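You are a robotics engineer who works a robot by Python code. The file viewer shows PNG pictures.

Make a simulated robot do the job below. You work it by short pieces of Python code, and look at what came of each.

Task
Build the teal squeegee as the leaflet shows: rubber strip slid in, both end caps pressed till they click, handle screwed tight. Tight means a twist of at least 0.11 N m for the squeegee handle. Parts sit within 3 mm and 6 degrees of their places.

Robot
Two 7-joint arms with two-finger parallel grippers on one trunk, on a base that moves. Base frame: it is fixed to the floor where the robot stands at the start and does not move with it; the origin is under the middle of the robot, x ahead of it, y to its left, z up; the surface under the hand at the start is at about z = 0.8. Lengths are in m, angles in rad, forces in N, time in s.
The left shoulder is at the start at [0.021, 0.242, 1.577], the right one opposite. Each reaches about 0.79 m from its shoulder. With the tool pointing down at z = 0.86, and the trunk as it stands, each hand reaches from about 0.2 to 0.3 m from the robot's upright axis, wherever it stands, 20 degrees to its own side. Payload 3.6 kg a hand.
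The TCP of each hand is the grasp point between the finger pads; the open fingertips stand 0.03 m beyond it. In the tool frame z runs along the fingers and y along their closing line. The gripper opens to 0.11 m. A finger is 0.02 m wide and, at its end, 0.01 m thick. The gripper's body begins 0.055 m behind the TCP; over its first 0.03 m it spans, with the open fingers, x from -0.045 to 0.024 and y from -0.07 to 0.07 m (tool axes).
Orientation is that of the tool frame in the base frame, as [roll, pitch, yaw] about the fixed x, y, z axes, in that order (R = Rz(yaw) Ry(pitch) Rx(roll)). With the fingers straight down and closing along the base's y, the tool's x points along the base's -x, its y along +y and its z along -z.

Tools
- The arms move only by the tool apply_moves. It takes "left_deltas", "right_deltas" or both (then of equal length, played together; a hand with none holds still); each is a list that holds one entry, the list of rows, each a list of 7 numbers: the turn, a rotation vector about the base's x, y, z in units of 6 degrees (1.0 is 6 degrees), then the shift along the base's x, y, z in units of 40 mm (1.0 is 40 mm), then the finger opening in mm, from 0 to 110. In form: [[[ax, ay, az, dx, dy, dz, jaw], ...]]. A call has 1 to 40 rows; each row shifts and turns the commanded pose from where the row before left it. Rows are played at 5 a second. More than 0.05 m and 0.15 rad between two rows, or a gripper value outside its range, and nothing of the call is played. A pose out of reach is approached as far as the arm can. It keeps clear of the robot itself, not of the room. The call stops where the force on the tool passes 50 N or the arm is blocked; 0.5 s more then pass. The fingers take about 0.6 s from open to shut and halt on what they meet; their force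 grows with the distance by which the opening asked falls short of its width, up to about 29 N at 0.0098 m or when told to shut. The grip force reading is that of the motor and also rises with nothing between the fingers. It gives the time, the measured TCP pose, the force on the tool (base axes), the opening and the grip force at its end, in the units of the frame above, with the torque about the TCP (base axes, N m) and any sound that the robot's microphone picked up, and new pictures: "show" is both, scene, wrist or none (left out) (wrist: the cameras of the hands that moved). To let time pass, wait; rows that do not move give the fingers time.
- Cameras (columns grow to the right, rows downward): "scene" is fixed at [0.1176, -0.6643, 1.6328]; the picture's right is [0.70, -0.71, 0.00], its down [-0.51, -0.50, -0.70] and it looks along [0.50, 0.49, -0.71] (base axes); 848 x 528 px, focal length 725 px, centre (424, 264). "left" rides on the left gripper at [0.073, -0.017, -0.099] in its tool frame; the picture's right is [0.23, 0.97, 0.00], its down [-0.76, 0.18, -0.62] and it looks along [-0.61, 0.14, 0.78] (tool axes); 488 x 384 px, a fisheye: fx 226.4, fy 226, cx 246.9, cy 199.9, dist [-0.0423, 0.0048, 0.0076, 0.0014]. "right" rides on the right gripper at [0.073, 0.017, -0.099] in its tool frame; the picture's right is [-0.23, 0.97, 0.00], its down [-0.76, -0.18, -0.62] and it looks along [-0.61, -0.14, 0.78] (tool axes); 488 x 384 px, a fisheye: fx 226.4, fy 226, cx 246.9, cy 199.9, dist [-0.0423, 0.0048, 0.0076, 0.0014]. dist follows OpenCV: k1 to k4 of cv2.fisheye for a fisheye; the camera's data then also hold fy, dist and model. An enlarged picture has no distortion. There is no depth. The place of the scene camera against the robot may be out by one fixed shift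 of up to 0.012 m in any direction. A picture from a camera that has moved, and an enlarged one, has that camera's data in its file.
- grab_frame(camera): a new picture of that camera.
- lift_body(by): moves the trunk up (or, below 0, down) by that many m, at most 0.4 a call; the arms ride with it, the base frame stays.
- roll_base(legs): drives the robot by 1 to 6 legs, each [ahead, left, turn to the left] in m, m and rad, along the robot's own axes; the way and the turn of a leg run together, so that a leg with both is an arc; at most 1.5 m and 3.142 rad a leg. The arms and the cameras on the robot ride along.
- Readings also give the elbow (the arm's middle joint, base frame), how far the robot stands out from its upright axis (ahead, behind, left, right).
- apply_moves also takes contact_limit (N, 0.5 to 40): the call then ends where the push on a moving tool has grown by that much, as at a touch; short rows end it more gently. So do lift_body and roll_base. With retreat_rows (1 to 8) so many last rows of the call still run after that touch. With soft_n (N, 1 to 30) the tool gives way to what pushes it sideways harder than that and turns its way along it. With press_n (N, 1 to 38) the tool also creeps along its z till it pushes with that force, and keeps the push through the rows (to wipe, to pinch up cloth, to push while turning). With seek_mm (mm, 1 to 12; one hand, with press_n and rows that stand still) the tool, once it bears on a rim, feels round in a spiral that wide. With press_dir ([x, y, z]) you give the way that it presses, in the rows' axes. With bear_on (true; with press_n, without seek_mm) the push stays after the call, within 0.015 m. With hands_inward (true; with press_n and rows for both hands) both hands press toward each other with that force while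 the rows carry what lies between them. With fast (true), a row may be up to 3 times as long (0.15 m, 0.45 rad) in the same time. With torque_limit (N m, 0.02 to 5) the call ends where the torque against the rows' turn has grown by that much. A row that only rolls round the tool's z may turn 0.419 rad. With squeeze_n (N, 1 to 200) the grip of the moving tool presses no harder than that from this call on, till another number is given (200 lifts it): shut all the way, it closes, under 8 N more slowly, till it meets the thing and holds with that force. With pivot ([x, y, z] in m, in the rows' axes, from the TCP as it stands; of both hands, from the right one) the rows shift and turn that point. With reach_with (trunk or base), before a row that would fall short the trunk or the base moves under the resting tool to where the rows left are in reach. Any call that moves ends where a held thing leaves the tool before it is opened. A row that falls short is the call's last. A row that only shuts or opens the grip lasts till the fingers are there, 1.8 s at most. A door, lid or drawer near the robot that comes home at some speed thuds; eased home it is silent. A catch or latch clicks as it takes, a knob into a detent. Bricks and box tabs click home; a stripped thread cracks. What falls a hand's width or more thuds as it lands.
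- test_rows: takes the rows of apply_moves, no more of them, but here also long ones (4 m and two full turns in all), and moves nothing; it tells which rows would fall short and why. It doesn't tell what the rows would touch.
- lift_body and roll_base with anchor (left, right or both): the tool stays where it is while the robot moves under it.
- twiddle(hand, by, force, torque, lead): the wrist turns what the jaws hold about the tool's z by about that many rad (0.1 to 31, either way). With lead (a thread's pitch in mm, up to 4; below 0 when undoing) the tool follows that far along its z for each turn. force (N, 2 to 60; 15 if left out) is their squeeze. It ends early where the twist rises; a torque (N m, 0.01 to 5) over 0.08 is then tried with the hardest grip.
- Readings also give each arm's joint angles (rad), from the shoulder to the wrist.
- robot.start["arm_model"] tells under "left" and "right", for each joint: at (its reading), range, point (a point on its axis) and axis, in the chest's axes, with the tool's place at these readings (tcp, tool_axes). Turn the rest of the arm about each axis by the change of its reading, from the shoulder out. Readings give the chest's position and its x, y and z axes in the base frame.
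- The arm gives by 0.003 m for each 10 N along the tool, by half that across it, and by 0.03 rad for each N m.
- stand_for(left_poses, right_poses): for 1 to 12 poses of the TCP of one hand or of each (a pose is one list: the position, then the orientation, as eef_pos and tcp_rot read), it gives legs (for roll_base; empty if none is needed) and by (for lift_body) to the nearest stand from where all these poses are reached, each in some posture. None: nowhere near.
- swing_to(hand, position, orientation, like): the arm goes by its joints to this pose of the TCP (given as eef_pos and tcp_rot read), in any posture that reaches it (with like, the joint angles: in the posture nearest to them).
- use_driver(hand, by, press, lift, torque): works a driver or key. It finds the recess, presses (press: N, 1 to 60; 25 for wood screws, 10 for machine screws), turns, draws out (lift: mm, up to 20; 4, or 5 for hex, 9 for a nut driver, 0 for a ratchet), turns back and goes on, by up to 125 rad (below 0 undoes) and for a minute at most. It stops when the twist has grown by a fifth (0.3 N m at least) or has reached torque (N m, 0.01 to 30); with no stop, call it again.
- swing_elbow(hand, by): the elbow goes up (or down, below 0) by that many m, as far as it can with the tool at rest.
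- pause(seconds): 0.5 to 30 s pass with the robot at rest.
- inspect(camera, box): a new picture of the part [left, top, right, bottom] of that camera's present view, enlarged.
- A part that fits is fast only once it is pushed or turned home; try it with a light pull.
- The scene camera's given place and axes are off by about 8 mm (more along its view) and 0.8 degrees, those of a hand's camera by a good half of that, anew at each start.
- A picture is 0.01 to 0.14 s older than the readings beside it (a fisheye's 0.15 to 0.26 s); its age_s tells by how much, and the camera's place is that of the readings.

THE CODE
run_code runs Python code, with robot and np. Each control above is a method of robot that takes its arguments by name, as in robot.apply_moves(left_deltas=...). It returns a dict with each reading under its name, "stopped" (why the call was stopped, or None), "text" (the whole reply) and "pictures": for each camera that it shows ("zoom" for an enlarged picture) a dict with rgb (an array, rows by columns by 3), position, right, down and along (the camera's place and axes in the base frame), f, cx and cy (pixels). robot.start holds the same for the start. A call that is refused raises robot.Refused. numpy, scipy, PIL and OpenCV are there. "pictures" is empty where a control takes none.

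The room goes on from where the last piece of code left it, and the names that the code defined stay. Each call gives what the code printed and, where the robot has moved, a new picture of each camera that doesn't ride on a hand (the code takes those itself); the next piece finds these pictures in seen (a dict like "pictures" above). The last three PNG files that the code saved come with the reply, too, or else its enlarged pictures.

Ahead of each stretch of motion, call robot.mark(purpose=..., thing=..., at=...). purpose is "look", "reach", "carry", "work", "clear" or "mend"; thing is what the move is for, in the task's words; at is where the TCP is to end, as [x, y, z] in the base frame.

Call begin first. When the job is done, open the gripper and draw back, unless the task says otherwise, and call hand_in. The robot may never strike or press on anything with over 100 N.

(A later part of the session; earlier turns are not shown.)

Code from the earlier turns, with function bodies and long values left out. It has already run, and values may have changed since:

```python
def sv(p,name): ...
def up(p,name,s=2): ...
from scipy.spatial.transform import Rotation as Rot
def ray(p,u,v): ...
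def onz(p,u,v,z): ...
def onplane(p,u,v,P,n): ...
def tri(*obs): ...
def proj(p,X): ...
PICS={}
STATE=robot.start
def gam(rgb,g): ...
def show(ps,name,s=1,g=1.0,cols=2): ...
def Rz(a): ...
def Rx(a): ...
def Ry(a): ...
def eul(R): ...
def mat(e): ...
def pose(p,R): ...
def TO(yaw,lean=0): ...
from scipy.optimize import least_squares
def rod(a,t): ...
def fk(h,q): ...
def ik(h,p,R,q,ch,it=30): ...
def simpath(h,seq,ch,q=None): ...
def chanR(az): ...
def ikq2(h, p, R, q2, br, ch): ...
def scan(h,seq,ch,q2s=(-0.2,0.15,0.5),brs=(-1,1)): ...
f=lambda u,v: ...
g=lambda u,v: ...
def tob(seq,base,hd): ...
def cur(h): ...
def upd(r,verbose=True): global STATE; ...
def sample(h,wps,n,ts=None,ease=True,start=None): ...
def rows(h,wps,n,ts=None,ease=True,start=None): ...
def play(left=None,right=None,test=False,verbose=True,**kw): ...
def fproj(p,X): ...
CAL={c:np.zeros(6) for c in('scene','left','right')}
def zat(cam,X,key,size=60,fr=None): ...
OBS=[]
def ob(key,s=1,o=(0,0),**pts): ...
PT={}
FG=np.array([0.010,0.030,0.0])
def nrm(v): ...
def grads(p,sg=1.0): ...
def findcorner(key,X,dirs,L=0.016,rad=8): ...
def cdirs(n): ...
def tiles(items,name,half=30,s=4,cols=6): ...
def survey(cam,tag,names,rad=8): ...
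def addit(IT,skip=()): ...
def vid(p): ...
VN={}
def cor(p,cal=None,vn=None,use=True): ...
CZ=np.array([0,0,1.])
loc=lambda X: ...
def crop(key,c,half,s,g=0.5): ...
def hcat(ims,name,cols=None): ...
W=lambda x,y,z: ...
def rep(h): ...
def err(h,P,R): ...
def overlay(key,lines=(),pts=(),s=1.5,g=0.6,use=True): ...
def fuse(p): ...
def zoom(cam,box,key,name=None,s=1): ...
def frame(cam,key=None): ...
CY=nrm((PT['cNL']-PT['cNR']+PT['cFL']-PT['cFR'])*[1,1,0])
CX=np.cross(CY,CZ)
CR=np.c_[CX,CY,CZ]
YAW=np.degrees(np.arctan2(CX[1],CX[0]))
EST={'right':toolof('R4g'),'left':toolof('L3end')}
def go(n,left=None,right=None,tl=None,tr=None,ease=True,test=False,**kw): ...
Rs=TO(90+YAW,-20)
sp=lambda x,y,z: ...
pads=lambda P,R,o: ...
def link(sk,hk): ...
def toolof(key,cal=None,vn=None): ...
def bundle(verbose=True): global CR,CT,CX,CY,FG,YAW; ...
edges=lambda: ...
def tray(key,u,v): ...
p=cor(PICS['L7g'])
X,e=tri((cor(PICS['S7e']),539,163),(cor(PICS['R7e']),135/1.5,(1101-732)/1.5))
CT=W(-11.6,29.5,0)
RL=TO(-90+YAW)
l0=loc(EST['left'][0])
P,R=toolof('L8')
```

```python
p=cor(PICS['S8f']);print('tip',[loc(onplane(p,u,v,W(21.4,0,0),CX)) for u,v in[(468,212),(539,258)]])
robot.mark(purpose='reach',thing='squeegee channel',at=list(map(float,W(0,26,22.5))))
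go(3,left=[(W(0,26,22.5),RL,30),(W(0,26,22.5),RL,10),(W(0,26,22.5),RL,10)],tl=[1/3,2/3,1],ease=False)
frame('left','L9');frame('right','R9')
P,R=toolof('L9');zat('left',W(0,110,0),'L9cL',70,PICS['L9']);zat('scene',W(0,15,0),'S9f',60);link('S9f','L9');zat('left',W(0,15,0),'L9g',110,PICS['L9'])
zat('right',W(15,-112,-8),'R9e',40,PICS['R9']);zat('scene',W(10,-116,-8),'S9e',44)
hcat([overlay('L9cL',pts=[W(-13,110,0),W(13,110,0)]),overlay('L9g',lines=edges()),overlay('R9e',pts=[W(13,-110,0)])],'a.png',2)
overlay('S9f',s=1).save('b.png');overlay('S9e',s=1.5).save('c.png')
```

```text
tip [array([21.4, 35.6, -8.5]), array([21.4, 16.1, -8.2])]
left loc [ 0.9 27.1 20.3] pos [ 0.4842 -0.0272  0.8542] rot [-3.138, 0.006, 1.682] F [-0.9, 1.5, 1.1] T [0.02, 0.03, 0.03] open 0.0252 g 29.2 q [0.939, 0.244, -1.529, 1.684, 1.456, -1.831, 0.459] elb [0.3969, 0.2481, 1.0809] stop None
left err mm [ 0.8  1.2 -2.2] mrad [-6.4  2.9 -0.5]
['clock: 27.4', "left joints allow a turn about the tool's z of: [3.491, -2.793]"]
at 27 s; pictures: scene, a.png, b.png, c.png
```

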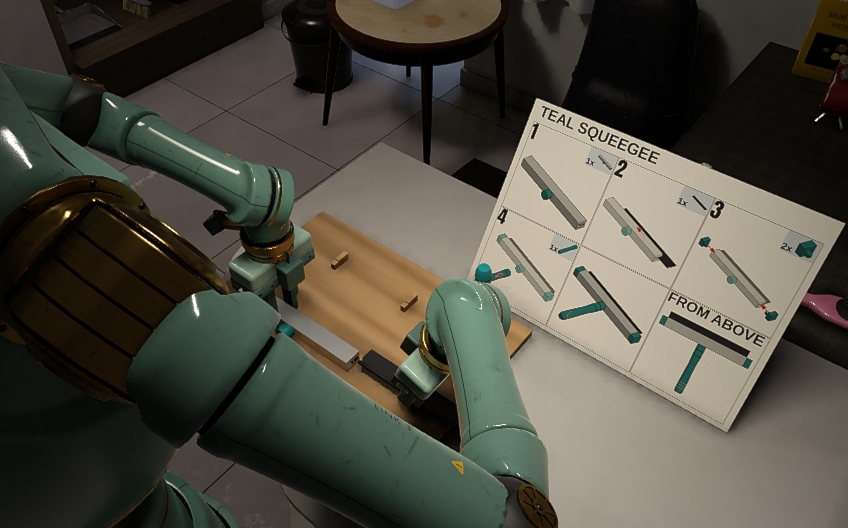

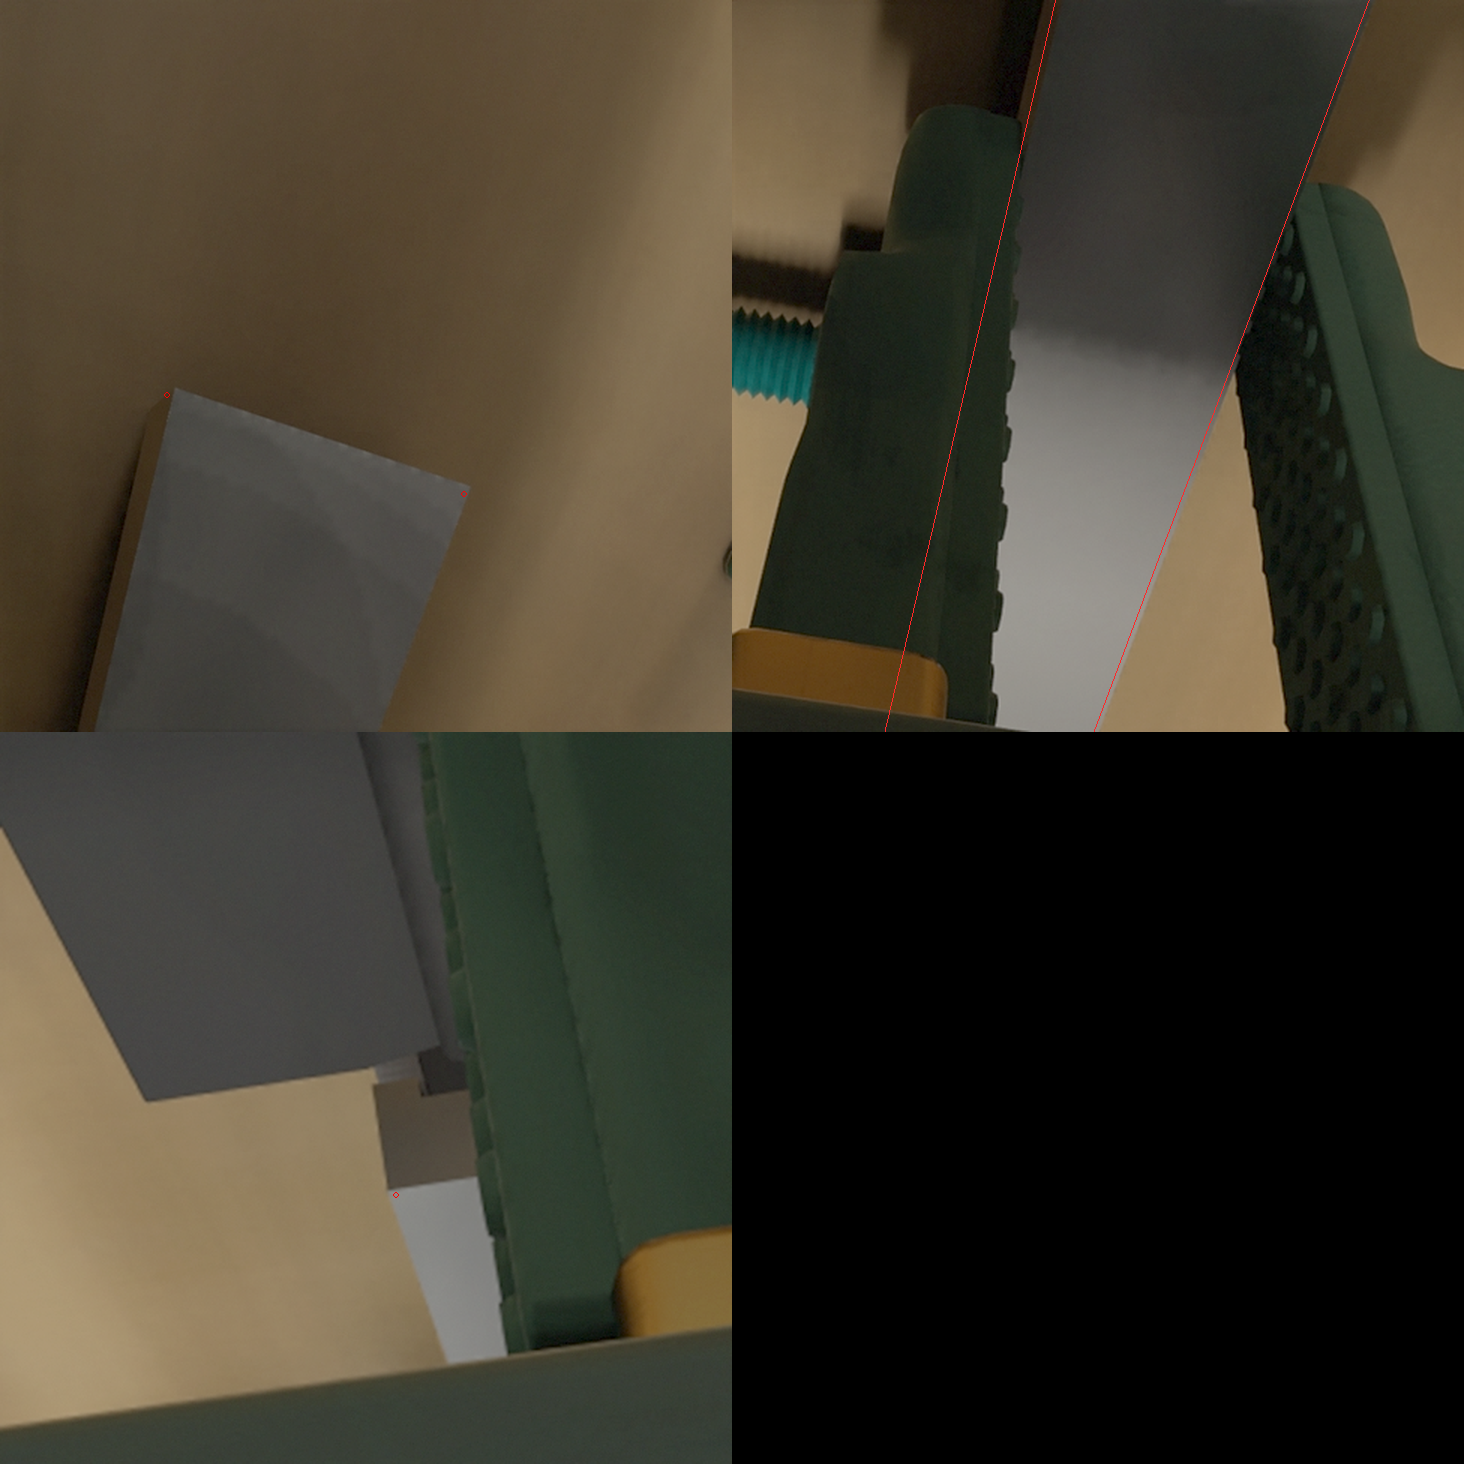

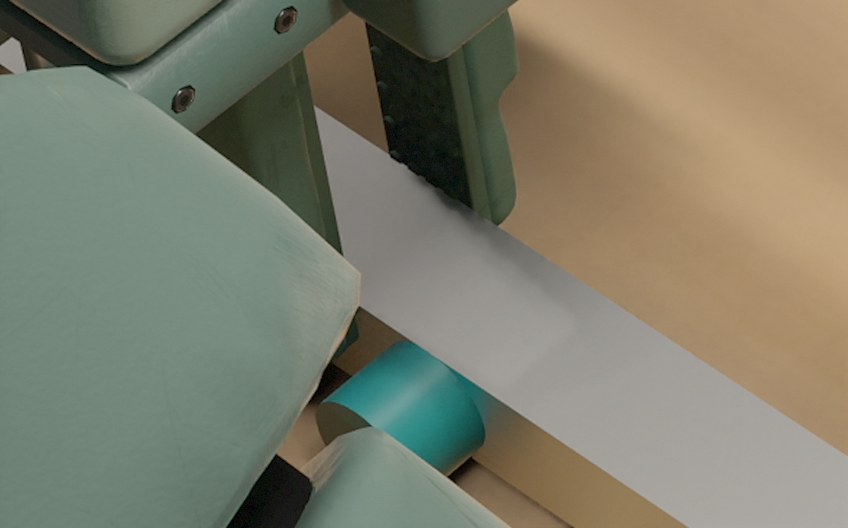

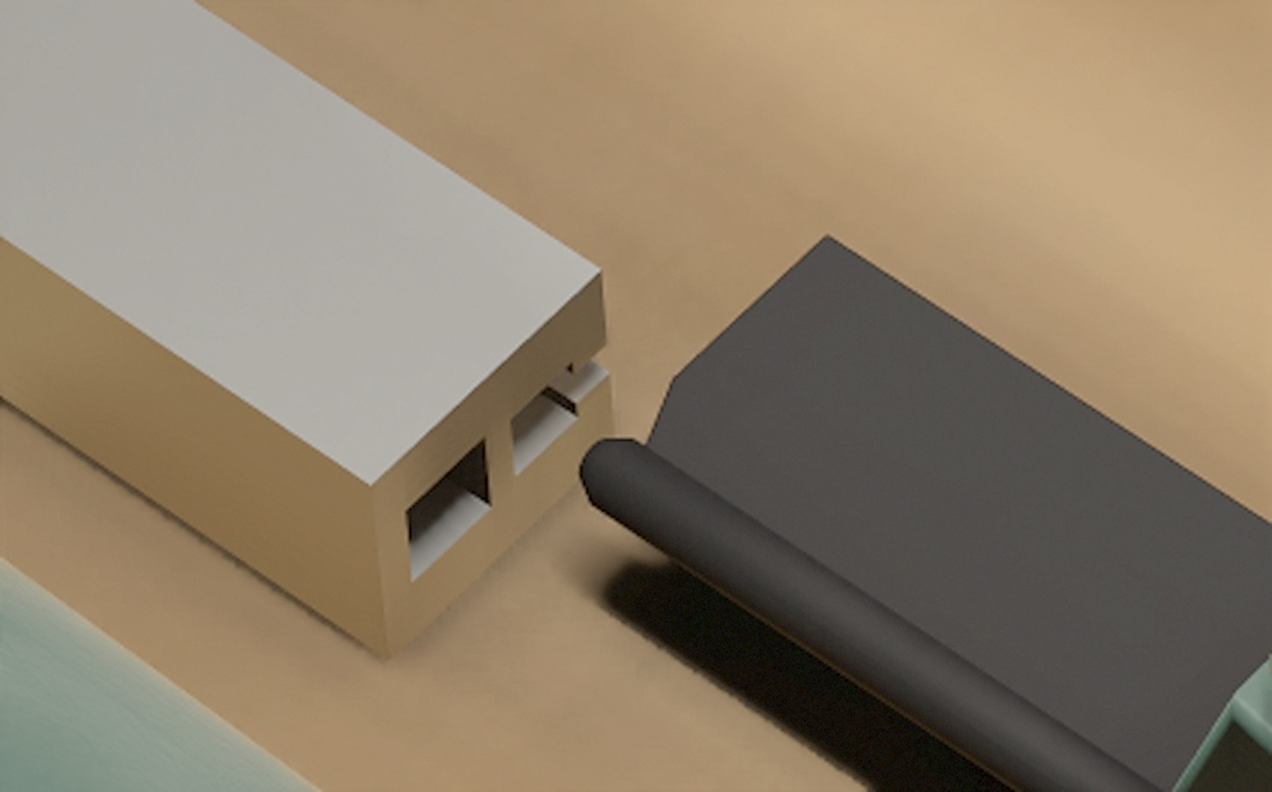

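```python
s=cor(PICS['S9e']);r=cor(PICS['R9e']);f=lambda u,v:(u/1.5,v/1.5);g=lambda u,v:(u/1.5,(v-732)/1.5)
ref,e=tri((s,*f(601,270)),(r,*g(388,1191)));print(loc(ref),e)
def rel(a,b):
    X,e=tri((s,*f(*a)),(r,*g(*b)));return np.round(CR.T@(X-ref)*1000+[13,-110,0],2),e
print('slit top',rel((606,343),(373,1085)));print('chamfer',rel((674,378),(365,1069)));print('far',rel((828,235),(146,1102)))
def ldir(p,a,b,q,c,d):
    n1=np.cross(ray(p,*a)[1],ray(p,*b)[1]);n2=np.cross(ray(q,*c)[1],ray(q,*d)[1]);v=CR.T@nrm(np.cross(n1,n2));return v*np.sign(v[1])
print('strip dir',ldir(s,f(828,235),f(1271,527),r,g(146,1102),g(0,828)))
print('chan dir',ldir(s,f(601,270),f(194,0),r,g(388,1191),g(448,1363)))
p=cor(PICS['S9f']);print(loc(onz(s,*f(601,270),CT[2])),loc(onz(p,315,106,CT[2])))
```

```text
[  13.6 -109.8   -0.5] [0.0, 0.0]
slit top (array([  12.99, -109.88,   -9.23]), [0.0, 0.0])
chamfer (array([  12.95, -116.96,   -7.77]), [0.0, 0.0])
far (array([  30.82, -117.05,   -7.9 ]), [0.0, 0.0])
strip dir [-0.0233  0.9986  0.0483]
chan dir [-0.0039  0.9999  0.0094]
[  13.4 -110.1   -0. ] [13. 53.  0.]
at 27 s; pictures: none, as the robot has not moved
```

```python
def dl(h,x,y,z): return EST[h][0]+CR@np.array([x,y,z])/1000
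robot.mark(purpose='work',thing='rubber strip',at=list(map(float,dl('right',1.7,80,-2.25))))
go(3,right=[(dl('right',1.7,5,-2.25),Rs,15)])
frame('right','R10');zat('right',W(15,-112,-8),'R10e',40,PICS['R10']);zat('scene',W(10,-116,-8),'S10e',44)
overlay('R10e').save('a.png');overlay('S10e',s=1.5).save('c.png')
```

```text
right loc [  19.3 -208.4   11.5] pos [ 0.5287 -0.2592  0.8454] rot [3.136, 0.348, -1.464] F [0.2, 0.6, 0.1] T [0.01, 0.04, 0.0] open 0.0287 g 29.2 q [0.492, 0.911, -0.941, 1.843, 1.532, -1.368, -0.494] elb [0.3383, -0.5274, 1.0965] stop None
right err mm [-0.1 -0.   0.2] mrad [-1.6  5.1 -3. ]
['clock: 28.3', "right joints allow a turn about the tool's z of: [3.491, -2.443]"]
at 28 s; pictures: scene, a.png, c.png
```

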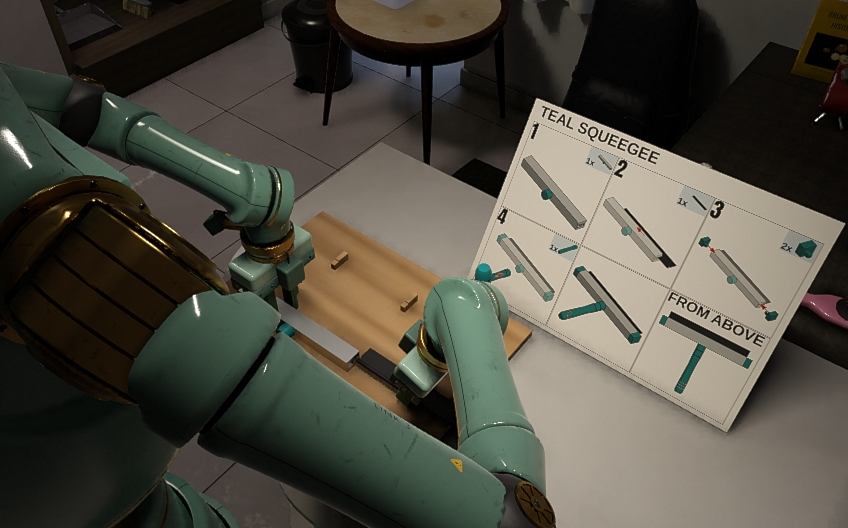

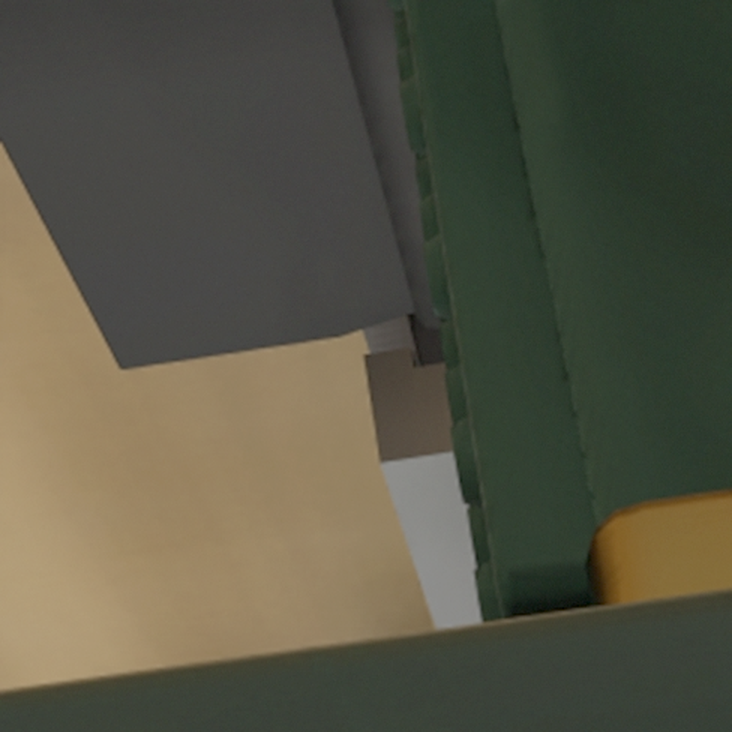

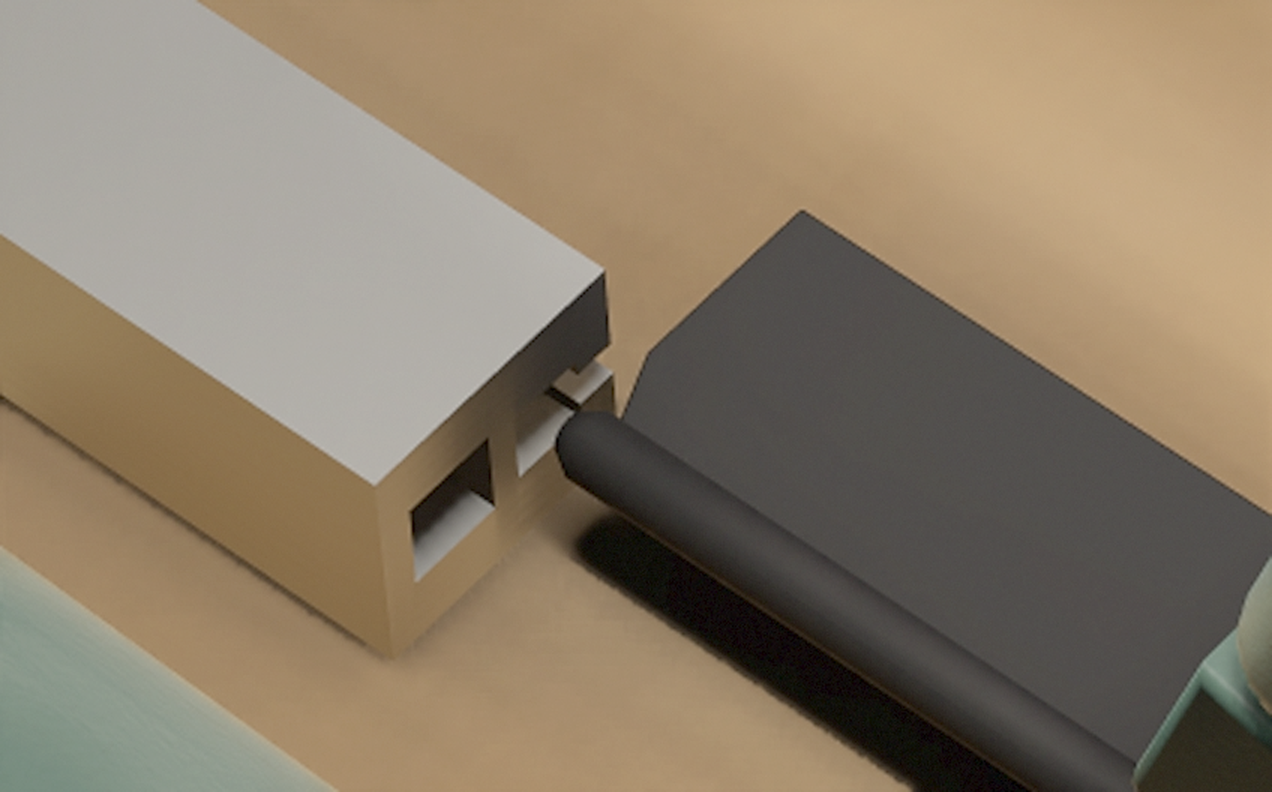

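```python
s=cor(PICS['S10e']);r=cor(PICS['R10e']);g=f
ref,e=tri((s,*f(605,270)),(r,*g(380,462)));print(loc(ref),e)
print('slit top',rel((610,343),(365,355)));print('chamfer',rel((650,352),(342,336)));print('far',rel((803,209),(121,369)))
```

```text
[  14.1 -109.9   -0.5] [0.3, 0.3]
slit top (array([  12.93, -109.95,   -9.07]), [0.2, 0.2])
chamfer (array([  14.45, -112.58,   -9.82]), [0.1, 0.1])
far (array([  32.46, -112.51,  -10.08]), [0.2, 0.2])
at 28 s; pictures: none, as the robot has not moved
```

```python
go(14,right=[(dl('right',0,8,0),Rs,15),(dl('right',-0.1,72,0),Rs,15)],tr=[0.27,1],ease=False,contact_limit=7)
frame('right','R11');zat('right',W(15,-112,-8),'R11e',90,PICS['R11']);zat('scene',W(10,-90,-8),'S11e',70)
overlay('R11e').save('a.png');overlay('S11e',s=1).save('c.png');rep('left')
```

```text
right loc [  19.3 -136.2   11.3] pos [ 0.5207 -0.1875  0.8452] rot [3.135, 0.345, -1.463] F [-0.1, -1.2, -2.3] T [-0.01, -0.03, 0.01] open 0.0287 g 28.3 q [0.546, 0.749, -1.018, 1.862, 1.429, -1.454, -0.288] elb [0.3612, -0.4849, 1.0659] stop None
right err mm [0.  0.1 0. ] mrad [-4.7  5.7 -1.7]
['clock: 32.1', "right joints allow a turn about the tool's z of: [3.316, -2.618]"]
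left loc [ 1.1 27.2 20.3] pos [ 0.4843 -0.0271  0.8542] rot [-3.137, 0.008, 1.683] F [-0.2, 1.4, 1.6] T [-0.14, -0.04, -0.02] open 0.0252 g 28.8 q [0.939, 0.246, -1.529, 1.686, 1.454, -1.827, 0.457] elb [0.3985, 0.2475, 1.0815] stop None
at 32 s; pictures: scene, a.png, c.png
```

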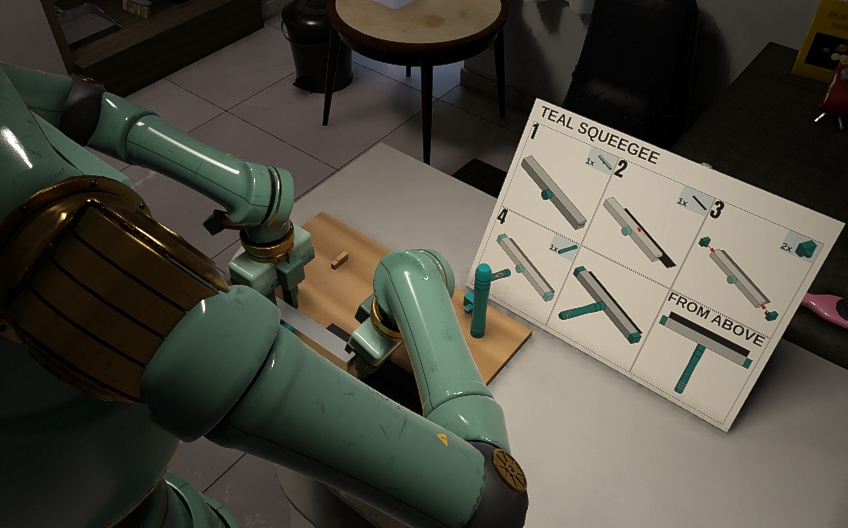

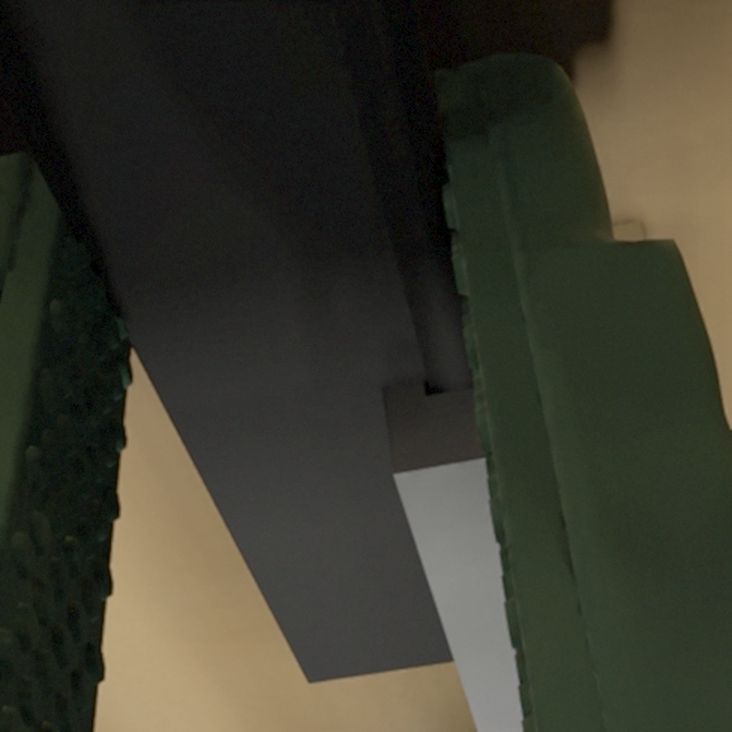

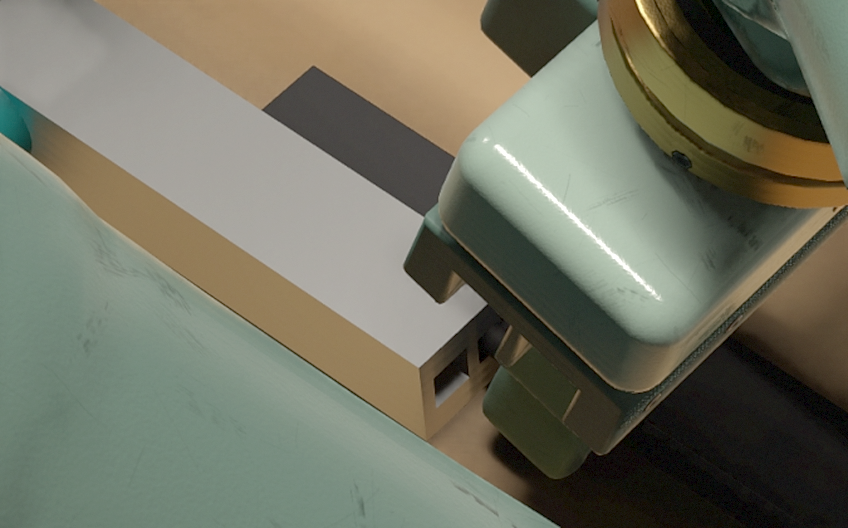

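```python
R0_=TO(90+YAW)
tip=lambda x,y,z,R:W(x,y,z)-0.030*R[:,2]
w=[(dl('right',0,0,0.3),Rs,40),(dl('right',0,-10,14),Rs,40),(tip(12,-215,4,TO(90+YAW,-8)),TO(90+YAW,-8),15),(tip(8,-274,-2,R0_),R0_,0),(tip(8,-277,-18,R0_),R0_,0)]
ts=[3/18,6/18,11/18,15/18,1]
go(18,right=w,tr=ts,ease=False,test=True)
robot.mark(purpose='reach',thing='rubber strip',at=list(map(float,w[-1][0])))
go(18,right=w,tr=ts,ease=False)
frame('right','R12');zat('scene',W(10,-255,-8),'S12e',70);zat('scene',W(10,-40,-8),'S12f',70)
overlay('R12').save('a.png');hcat([overlay('S12e',s=1),overlay('S12f',s=1)],'c.png',1)
```

```text
right_deltas max step 0.01767889745418641 0.041887902937149585
every row is in reach
right loc [   7.2 -277.4   13.2] pos [ 0.5244 -0.3291  0.8471] rot [3.139, -0.004, -1.464] F [-0.3, -0.9, -0.7] T [0.02, 0.0, 0.01] open 0.0 g 22.3 q [0.572, 0.991, -1.061, 1.92, 1.4, -1.614, -0.241] elb [0.3459, -0.5386, 1.116] stop None
right err mm [-0.7 -0.5  1.2] mrad [-4.3  2.1 -4.9]
['clock: 36.6', "right joints allow a turn about the tool's z of: [3.316, -2.793]"]
at 37 s; pictures: scene, a.png, c.png
```

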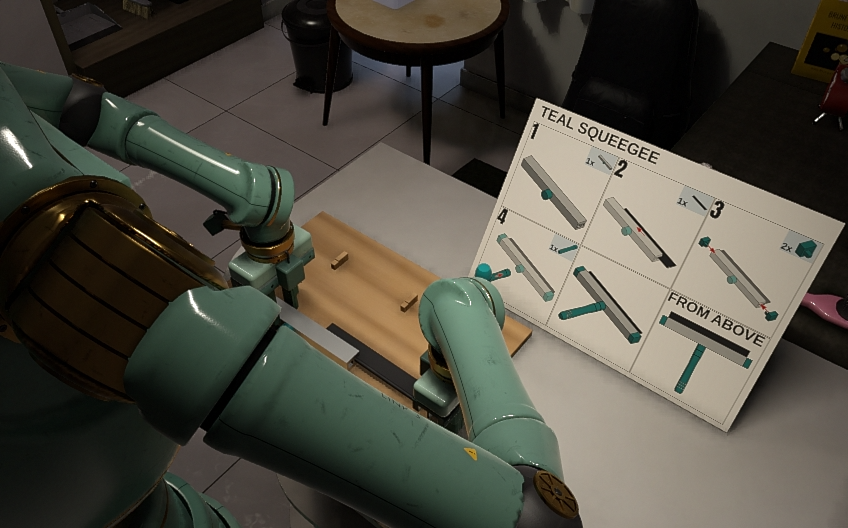

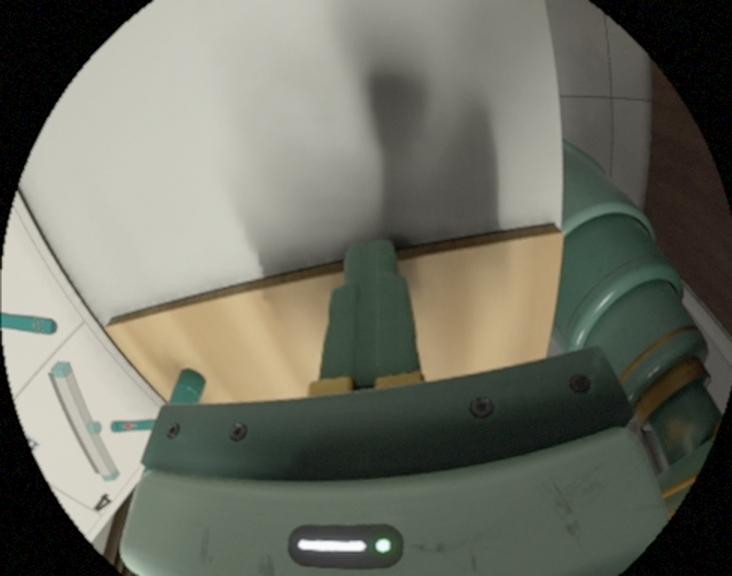

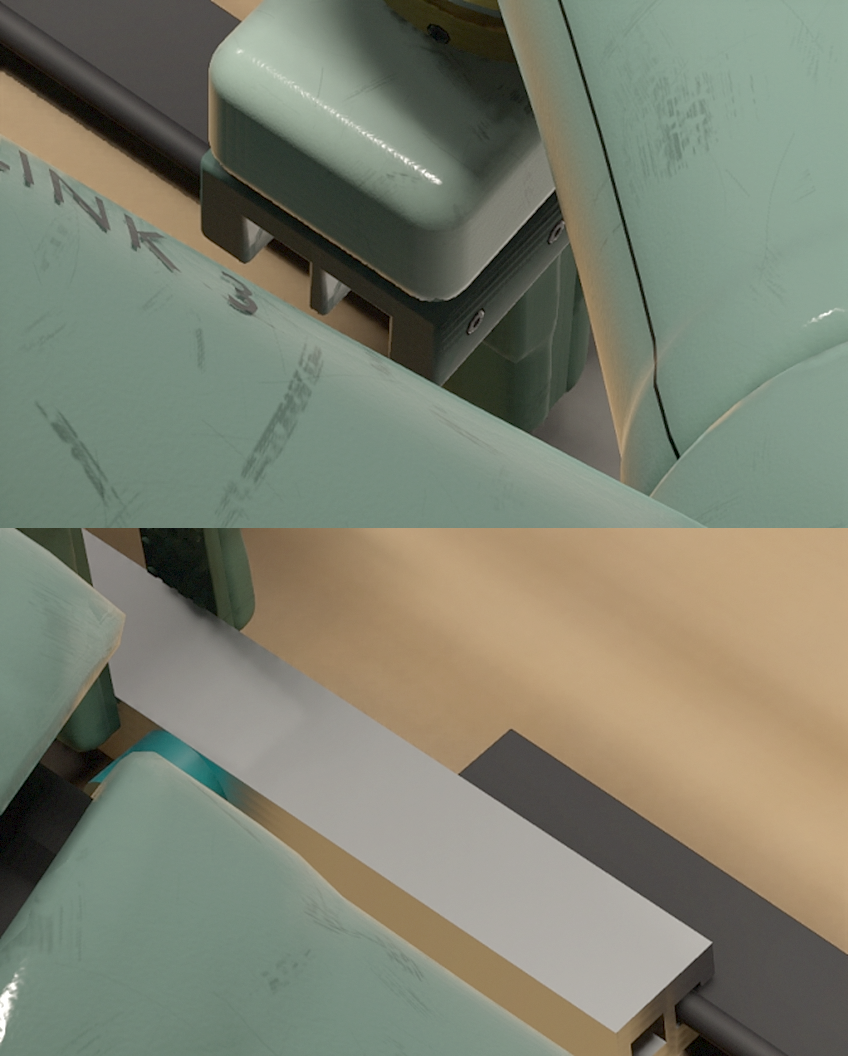

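```python
w=[(tip(8,-121.3,-18.5,R0_),R0_,0)]
r=go(20,right=w,ease=False,test=True)
if 'every row is in reach' in r['text']:
    robot.mark(purpose='work',thing='rubber strip',at=list(map(float,w[-1][0])))
    go(20,right=w,ease=False,contact_limit=9);rep('left')
    frame('right','R13');frame('left','L13');zat('left',W(12,105,-5),'L13e',80,PICS['L13']);zat('right',W(15,-112,-8),'R13e',90,PICS['R13'])
    hcat([overlay('L13'),overlay('L13e'),overlay('R13'),overlay('R13e')],'a.png',2)
```

```text
right_deltas max step 0.0077850401411939055 0.0
every row is in reach
right loc [   7.7 -257.6   13.3] pos [ 0.5227 -0.3094  0.8472] rot [-3.141, -0.006, -1.465] F [0.6, 0.7, 0.1] T [-0.03, 0.0, 0.0] open 0.0 g 22.6 q [0.585, 0.948, -1.079, 1.929, 1.384, -1.653, -0.182] elb [0.3491, -0.5317, 1.109] stop stopped in row 4 (right hand): the force on the tool changed by as much as was asked; the commanded pose now lies on the row's line, as far along as the tool got
right err mm [  14.9 -135.5    1.8] mrad [-5.9 -1.2 -5.9]
['clock: 38.3', "right joints allow a turn about the tool's z of: [3.142, -2.793]", "stopped in row 4 (right hand): the force on the tool changed by as much as was asked; the commanded pose now lies on the row's line, as far along as the tool got"]
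left loc [ 2.5 27.4 21. ] pos [ 0.4857 -0.0268  0.8549] rot [-3.137, 0.008, 1.683] F [0.0, -0.7, -0.3] T [-0.06, -0.01, -0.05] open 0.0252 g 28.8 q [0.939, 0.248, -1.527, 1.686, 1.454, -1.827, 0.456] elb [0.3985, 0.249, 1.0775] stop stopped in row 4 (right hand): the force on the tool changed by as much as was asked; the commanded pose now lies on the row's line, as far along as the tool got
at 38 s; pictures: scene, a.png
```

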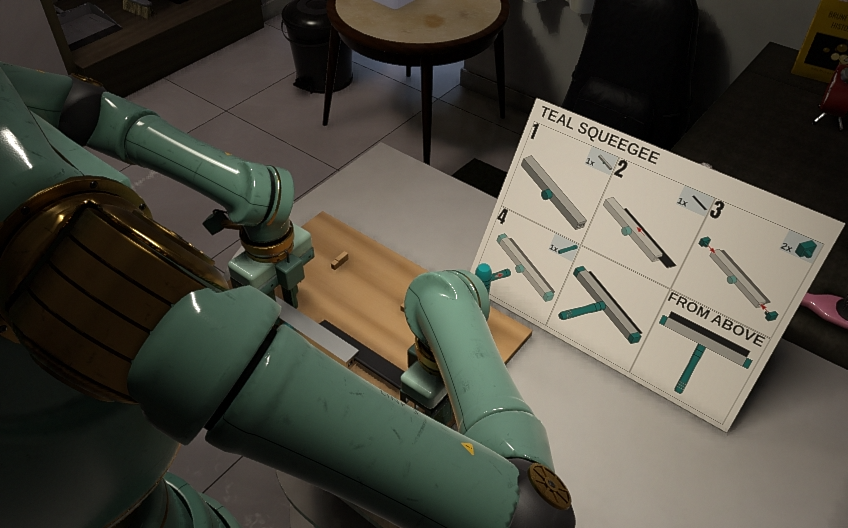

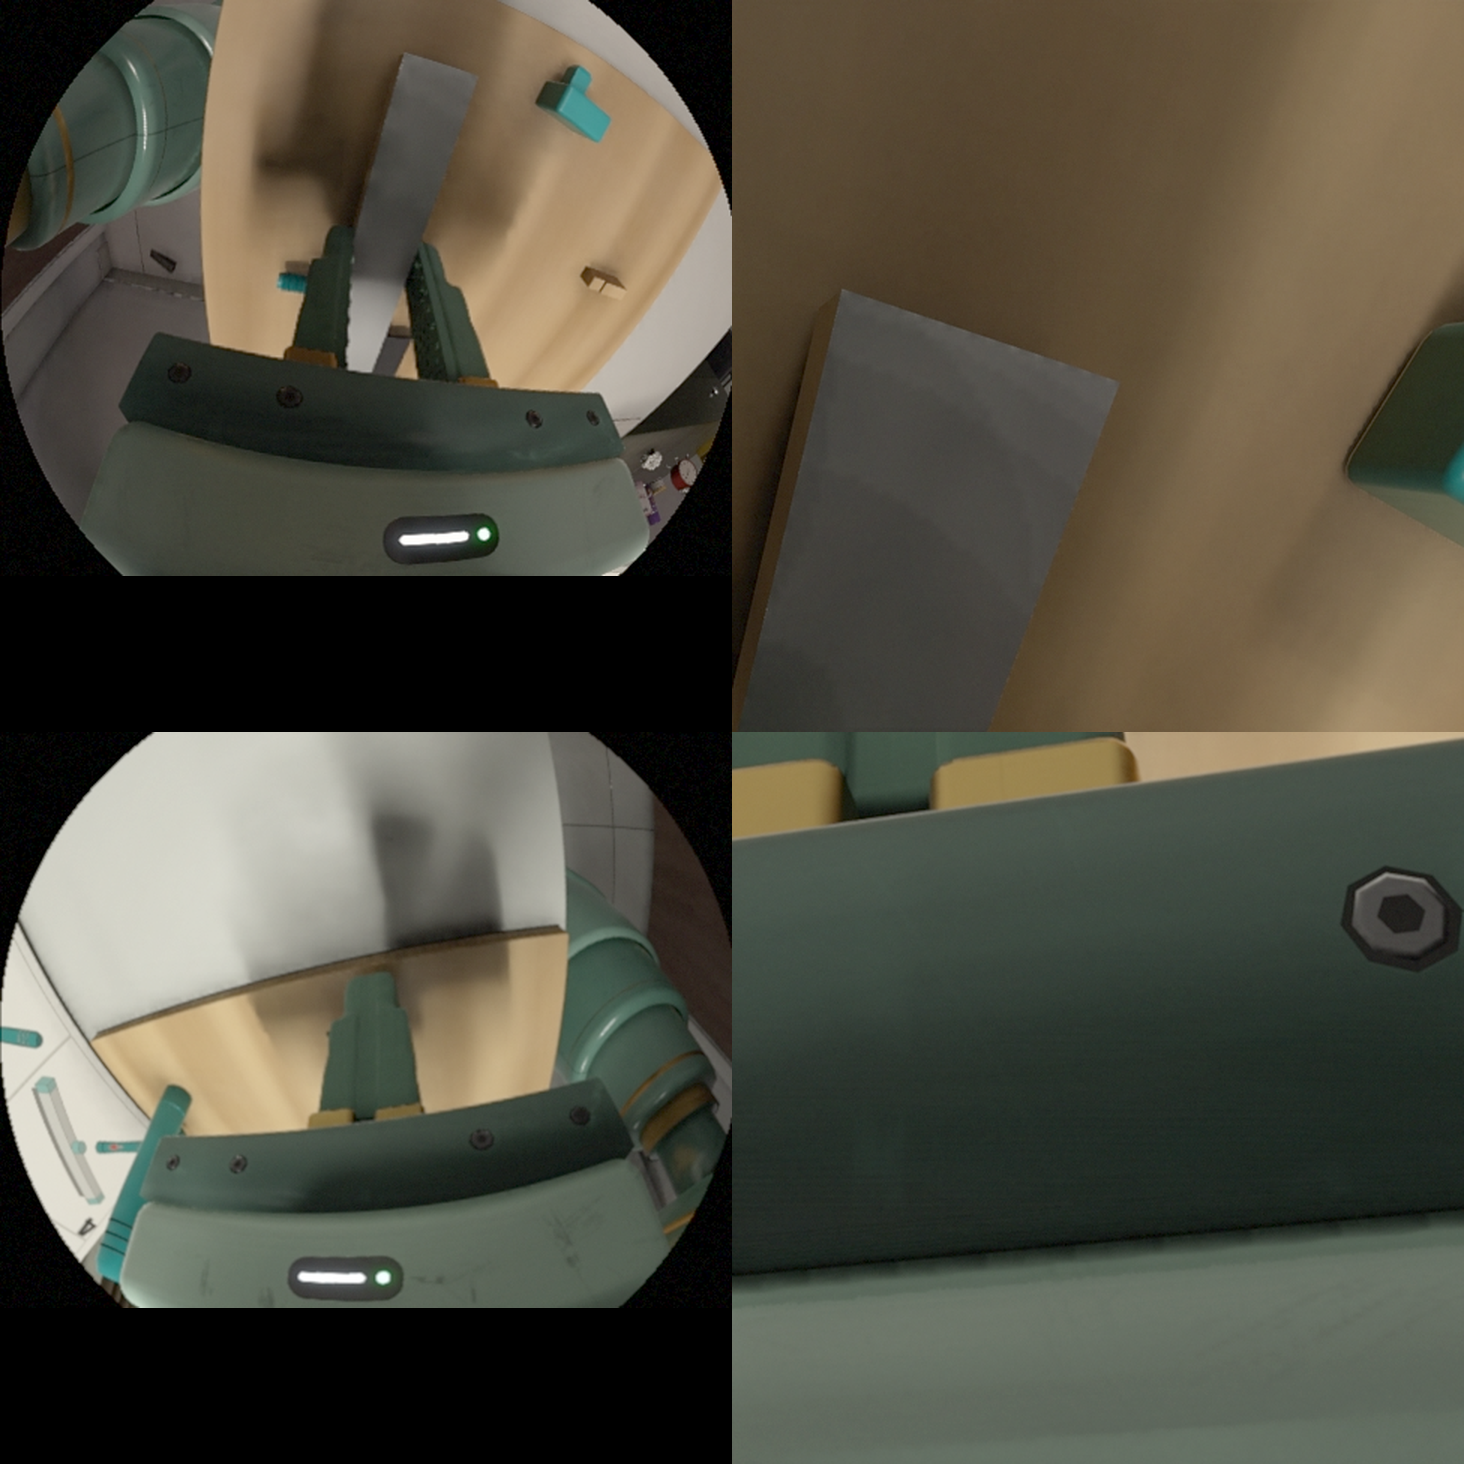

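```python
zat('scene',W(10,-40,-8),'S13f',70);zat('scene',W(10,-190,-8),'S13e',70)
print(loc(onz(cor(PICS['S12f']),511,729-528,CT[2]-0.0105)))
X=W(33,-30,-10.5);u,v=findcorner('S13f',X,[-CX,-CY],L=0.009,rad=14);print(loc(onz(cor(PICS['S13f']),u,v,CT[2]-0.0105)))
print(tray('L9cL',175/1.5,387/1.5)[1],tray('L13e',(842-732)/1.5,289/1.5)[1])
hcat([overlay('S13f',s=1),overlay('S13e',s=1,lines=[[W(6.1,-110,-11),W(6.1,-247,-11)]])],'c.png',1)
```

```text
[ 33.8 -40.3 -10.5]
[ 31.4 -27.  -10.5]
[0.0918 0.0841 0.9922] [0.0917 0.0848 0.9922]
at 38 s; pictures: c.png
```

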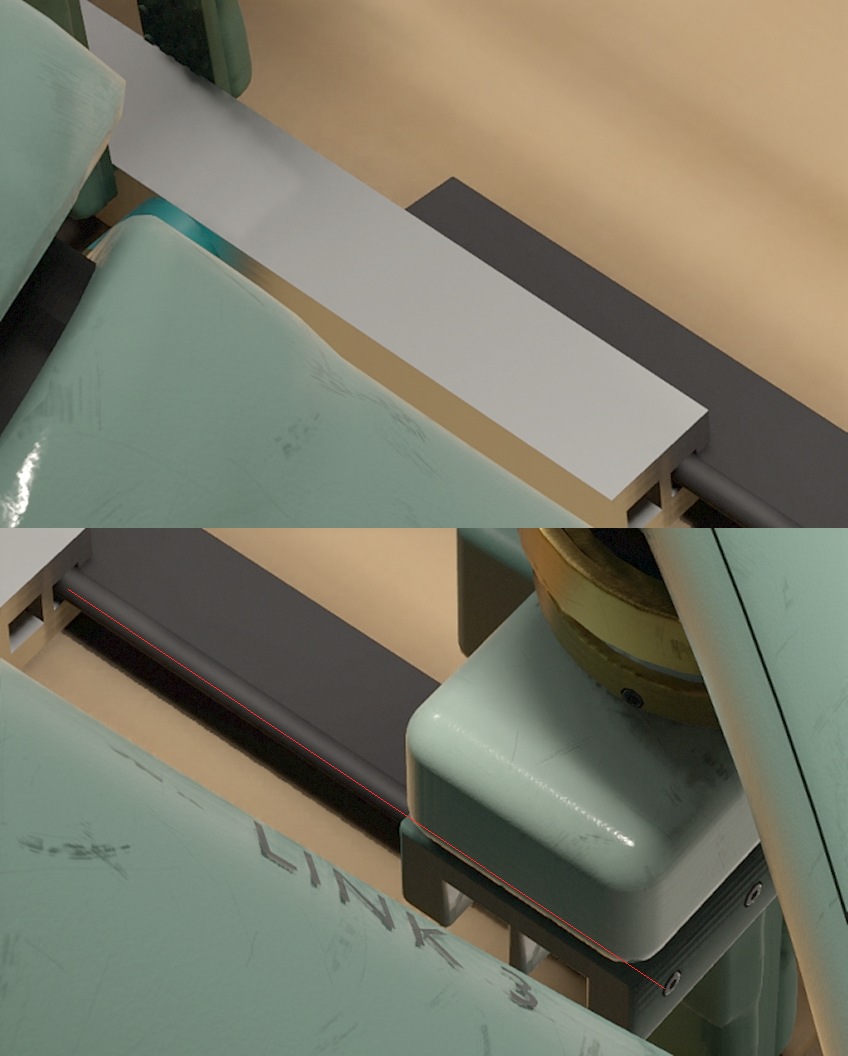

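```python
EST['right']=(tip(8,-257.6,-18.1,R0_),R0_)
w=[(tip(8,-256.5,-19.6,R0_),R0_,0),(tip(7,-240,-18.4,R0_),R0_,0),(tip(5.8,-205,-17.4,R0_),R0_,0),(tip(5.3,-122,-17,R0_),R0_,0)]
go(22,right=w,tr=[1/22,5/22,11/22,1],ease=False,contact_limit=14);rep('left')
frame('right','R14');frame('left','L14');zat('left',W(12,105,-5),'L14e',80,PICS['L14']);zat('right',W(15,-112,-8),'R14e',90,PICS['R14'])
hcat([overlay('L14'),overlay('L14e'),overlay('R14'),overlay('R14e')],'a.png',2)
```

```text
right loc [   4.5 -121.5   13.9] pos [ 0.5043 -0.1745  0.8478] rot [-3.141, -0.006, -1.465] F [-0.2, -0.5, 0.2] T [0.02, -0.01, 0.01] open 0.0 g 22.7 q [0.681, 0.599, -1.216, 1.894, 1.377, -1.906, 0.19] elb [0.3951, -0.4387, 1.0622] stop None
right err mm [-0.9  0.4  0.9] mrad [-5.9 -1.2 -5.9]
['clock: 44.4', "right joints allow a turn about the tool's z of: [3.316, -3.142]"]
left loc [ 2.6 27.5 21. ] pos [ 0.4858 -0.0266  0.8549] rot [-3.138, 0.005, 1.682] F [1.1, 0.5, 0.9] T [0.09, 0.0, 0.07] open 0.0252 g 29.5 q [0.939, 0.248, -1.529, 1.686, 1.454, -1.829, 0.457] elb [0.3985, 0.249, 1.0775] stop None
at 44 s; pictures: scene, a.png
```

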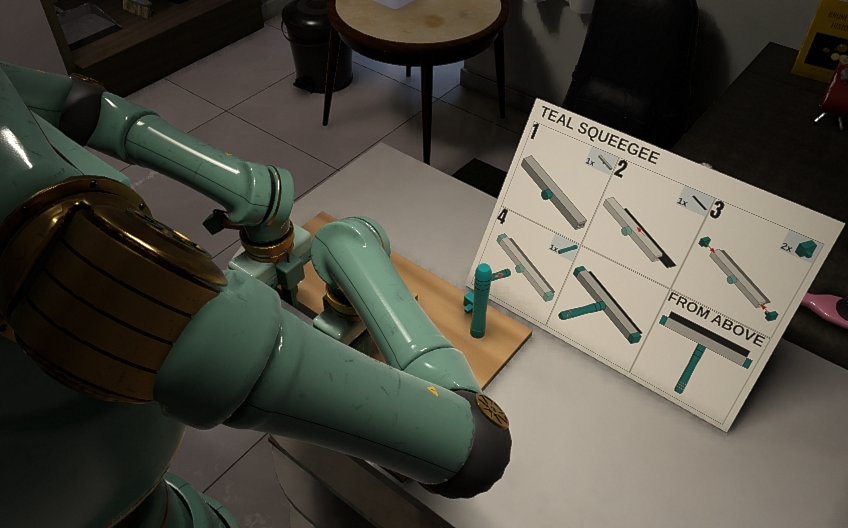

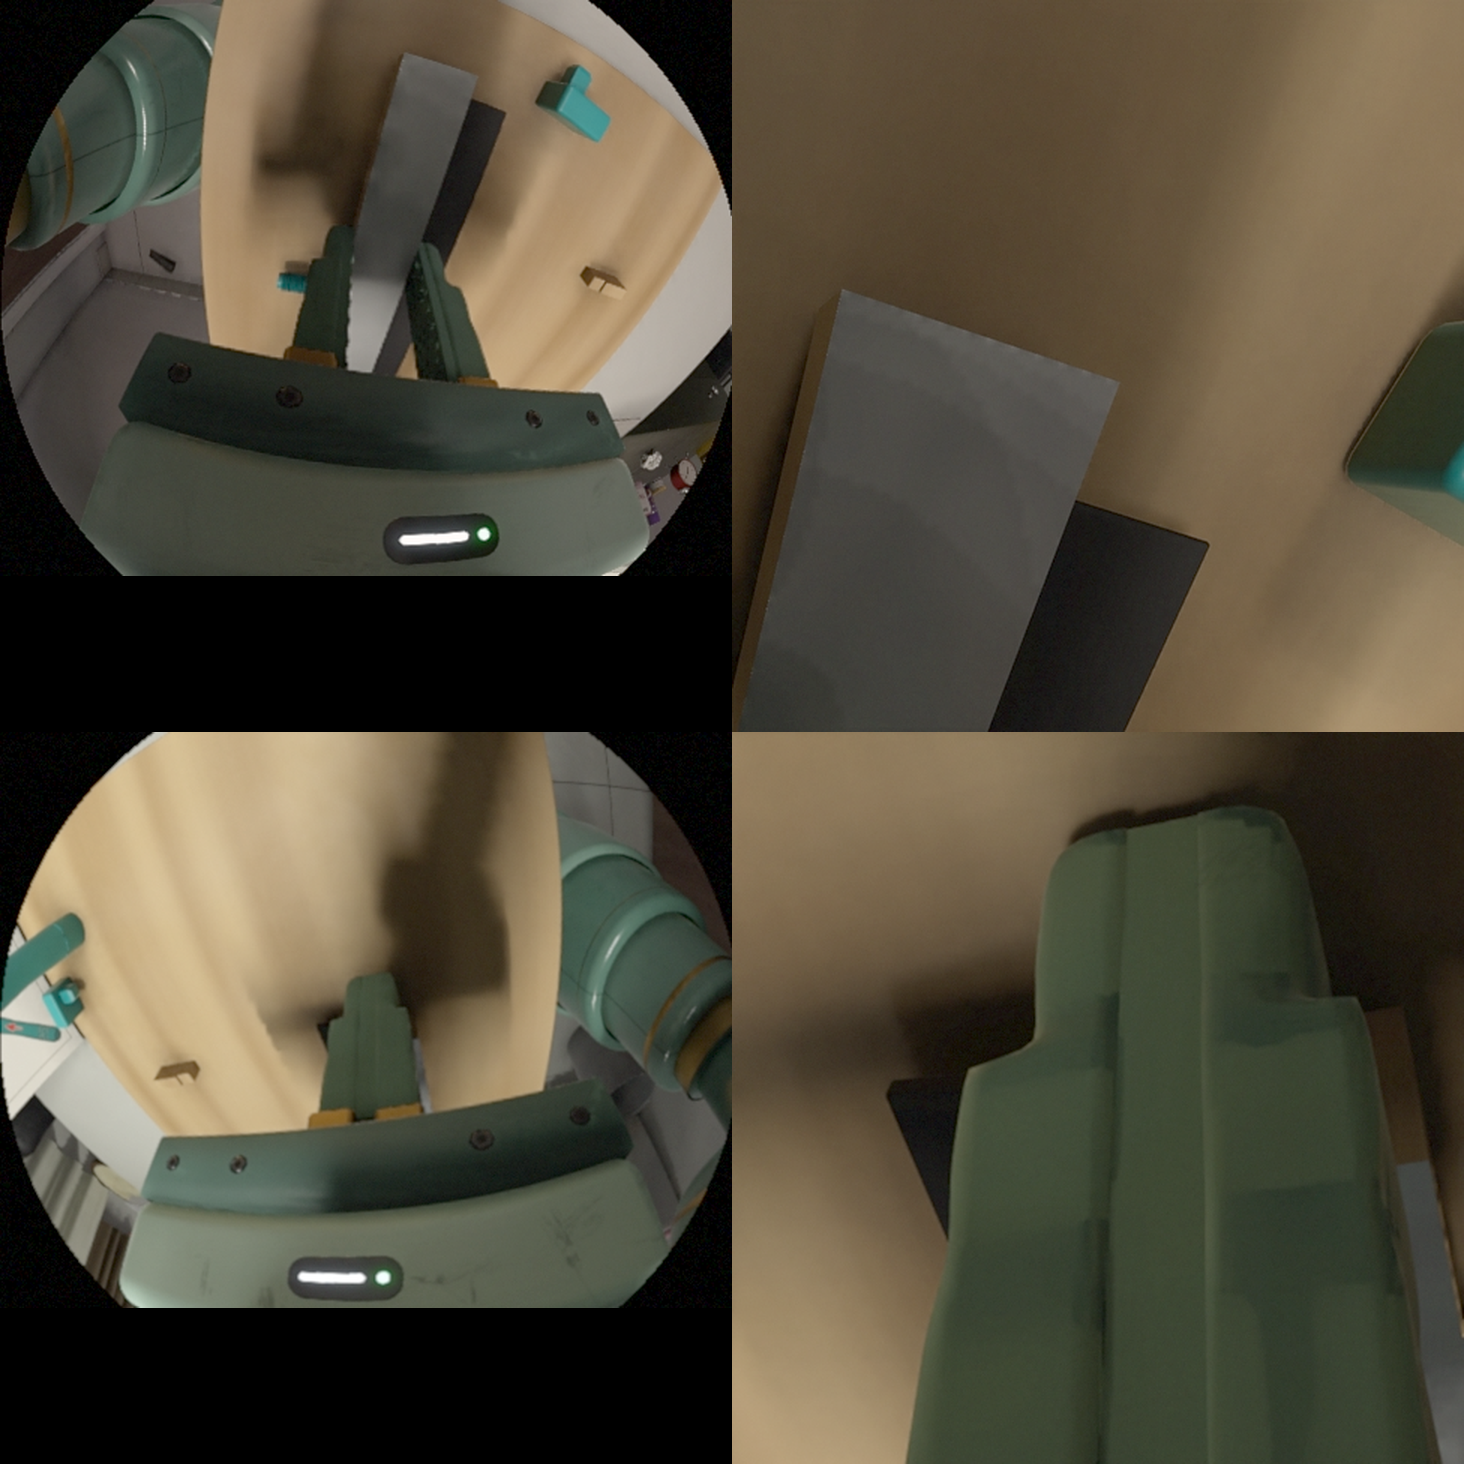

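```python
p=cor(PICS['L14e']);a=onz(p,(1120-732)/1.5,383/1.5,CT[2]);b=onz(p,(1209-732)/1.5,544/1.5,CT[2]-0.0105);print(loc(a),loc(b))
zat('right',[0.695,-0.204,0.825],'R14cap',50,PICS['R14']);zat('scene',[0.69,-0.204,0.825],'S14cap',40);zat('left',[0.532,0.072,0.825],'L14cap',70,PICS['L14'])
hcat([overlay('R14cap'),overlay('L14cap')],'a.png')
```

```text
[ 15.7 111.1   0. ] [ 34.3 102.3 -10.5]
at 44 s; pictures: a.png
```

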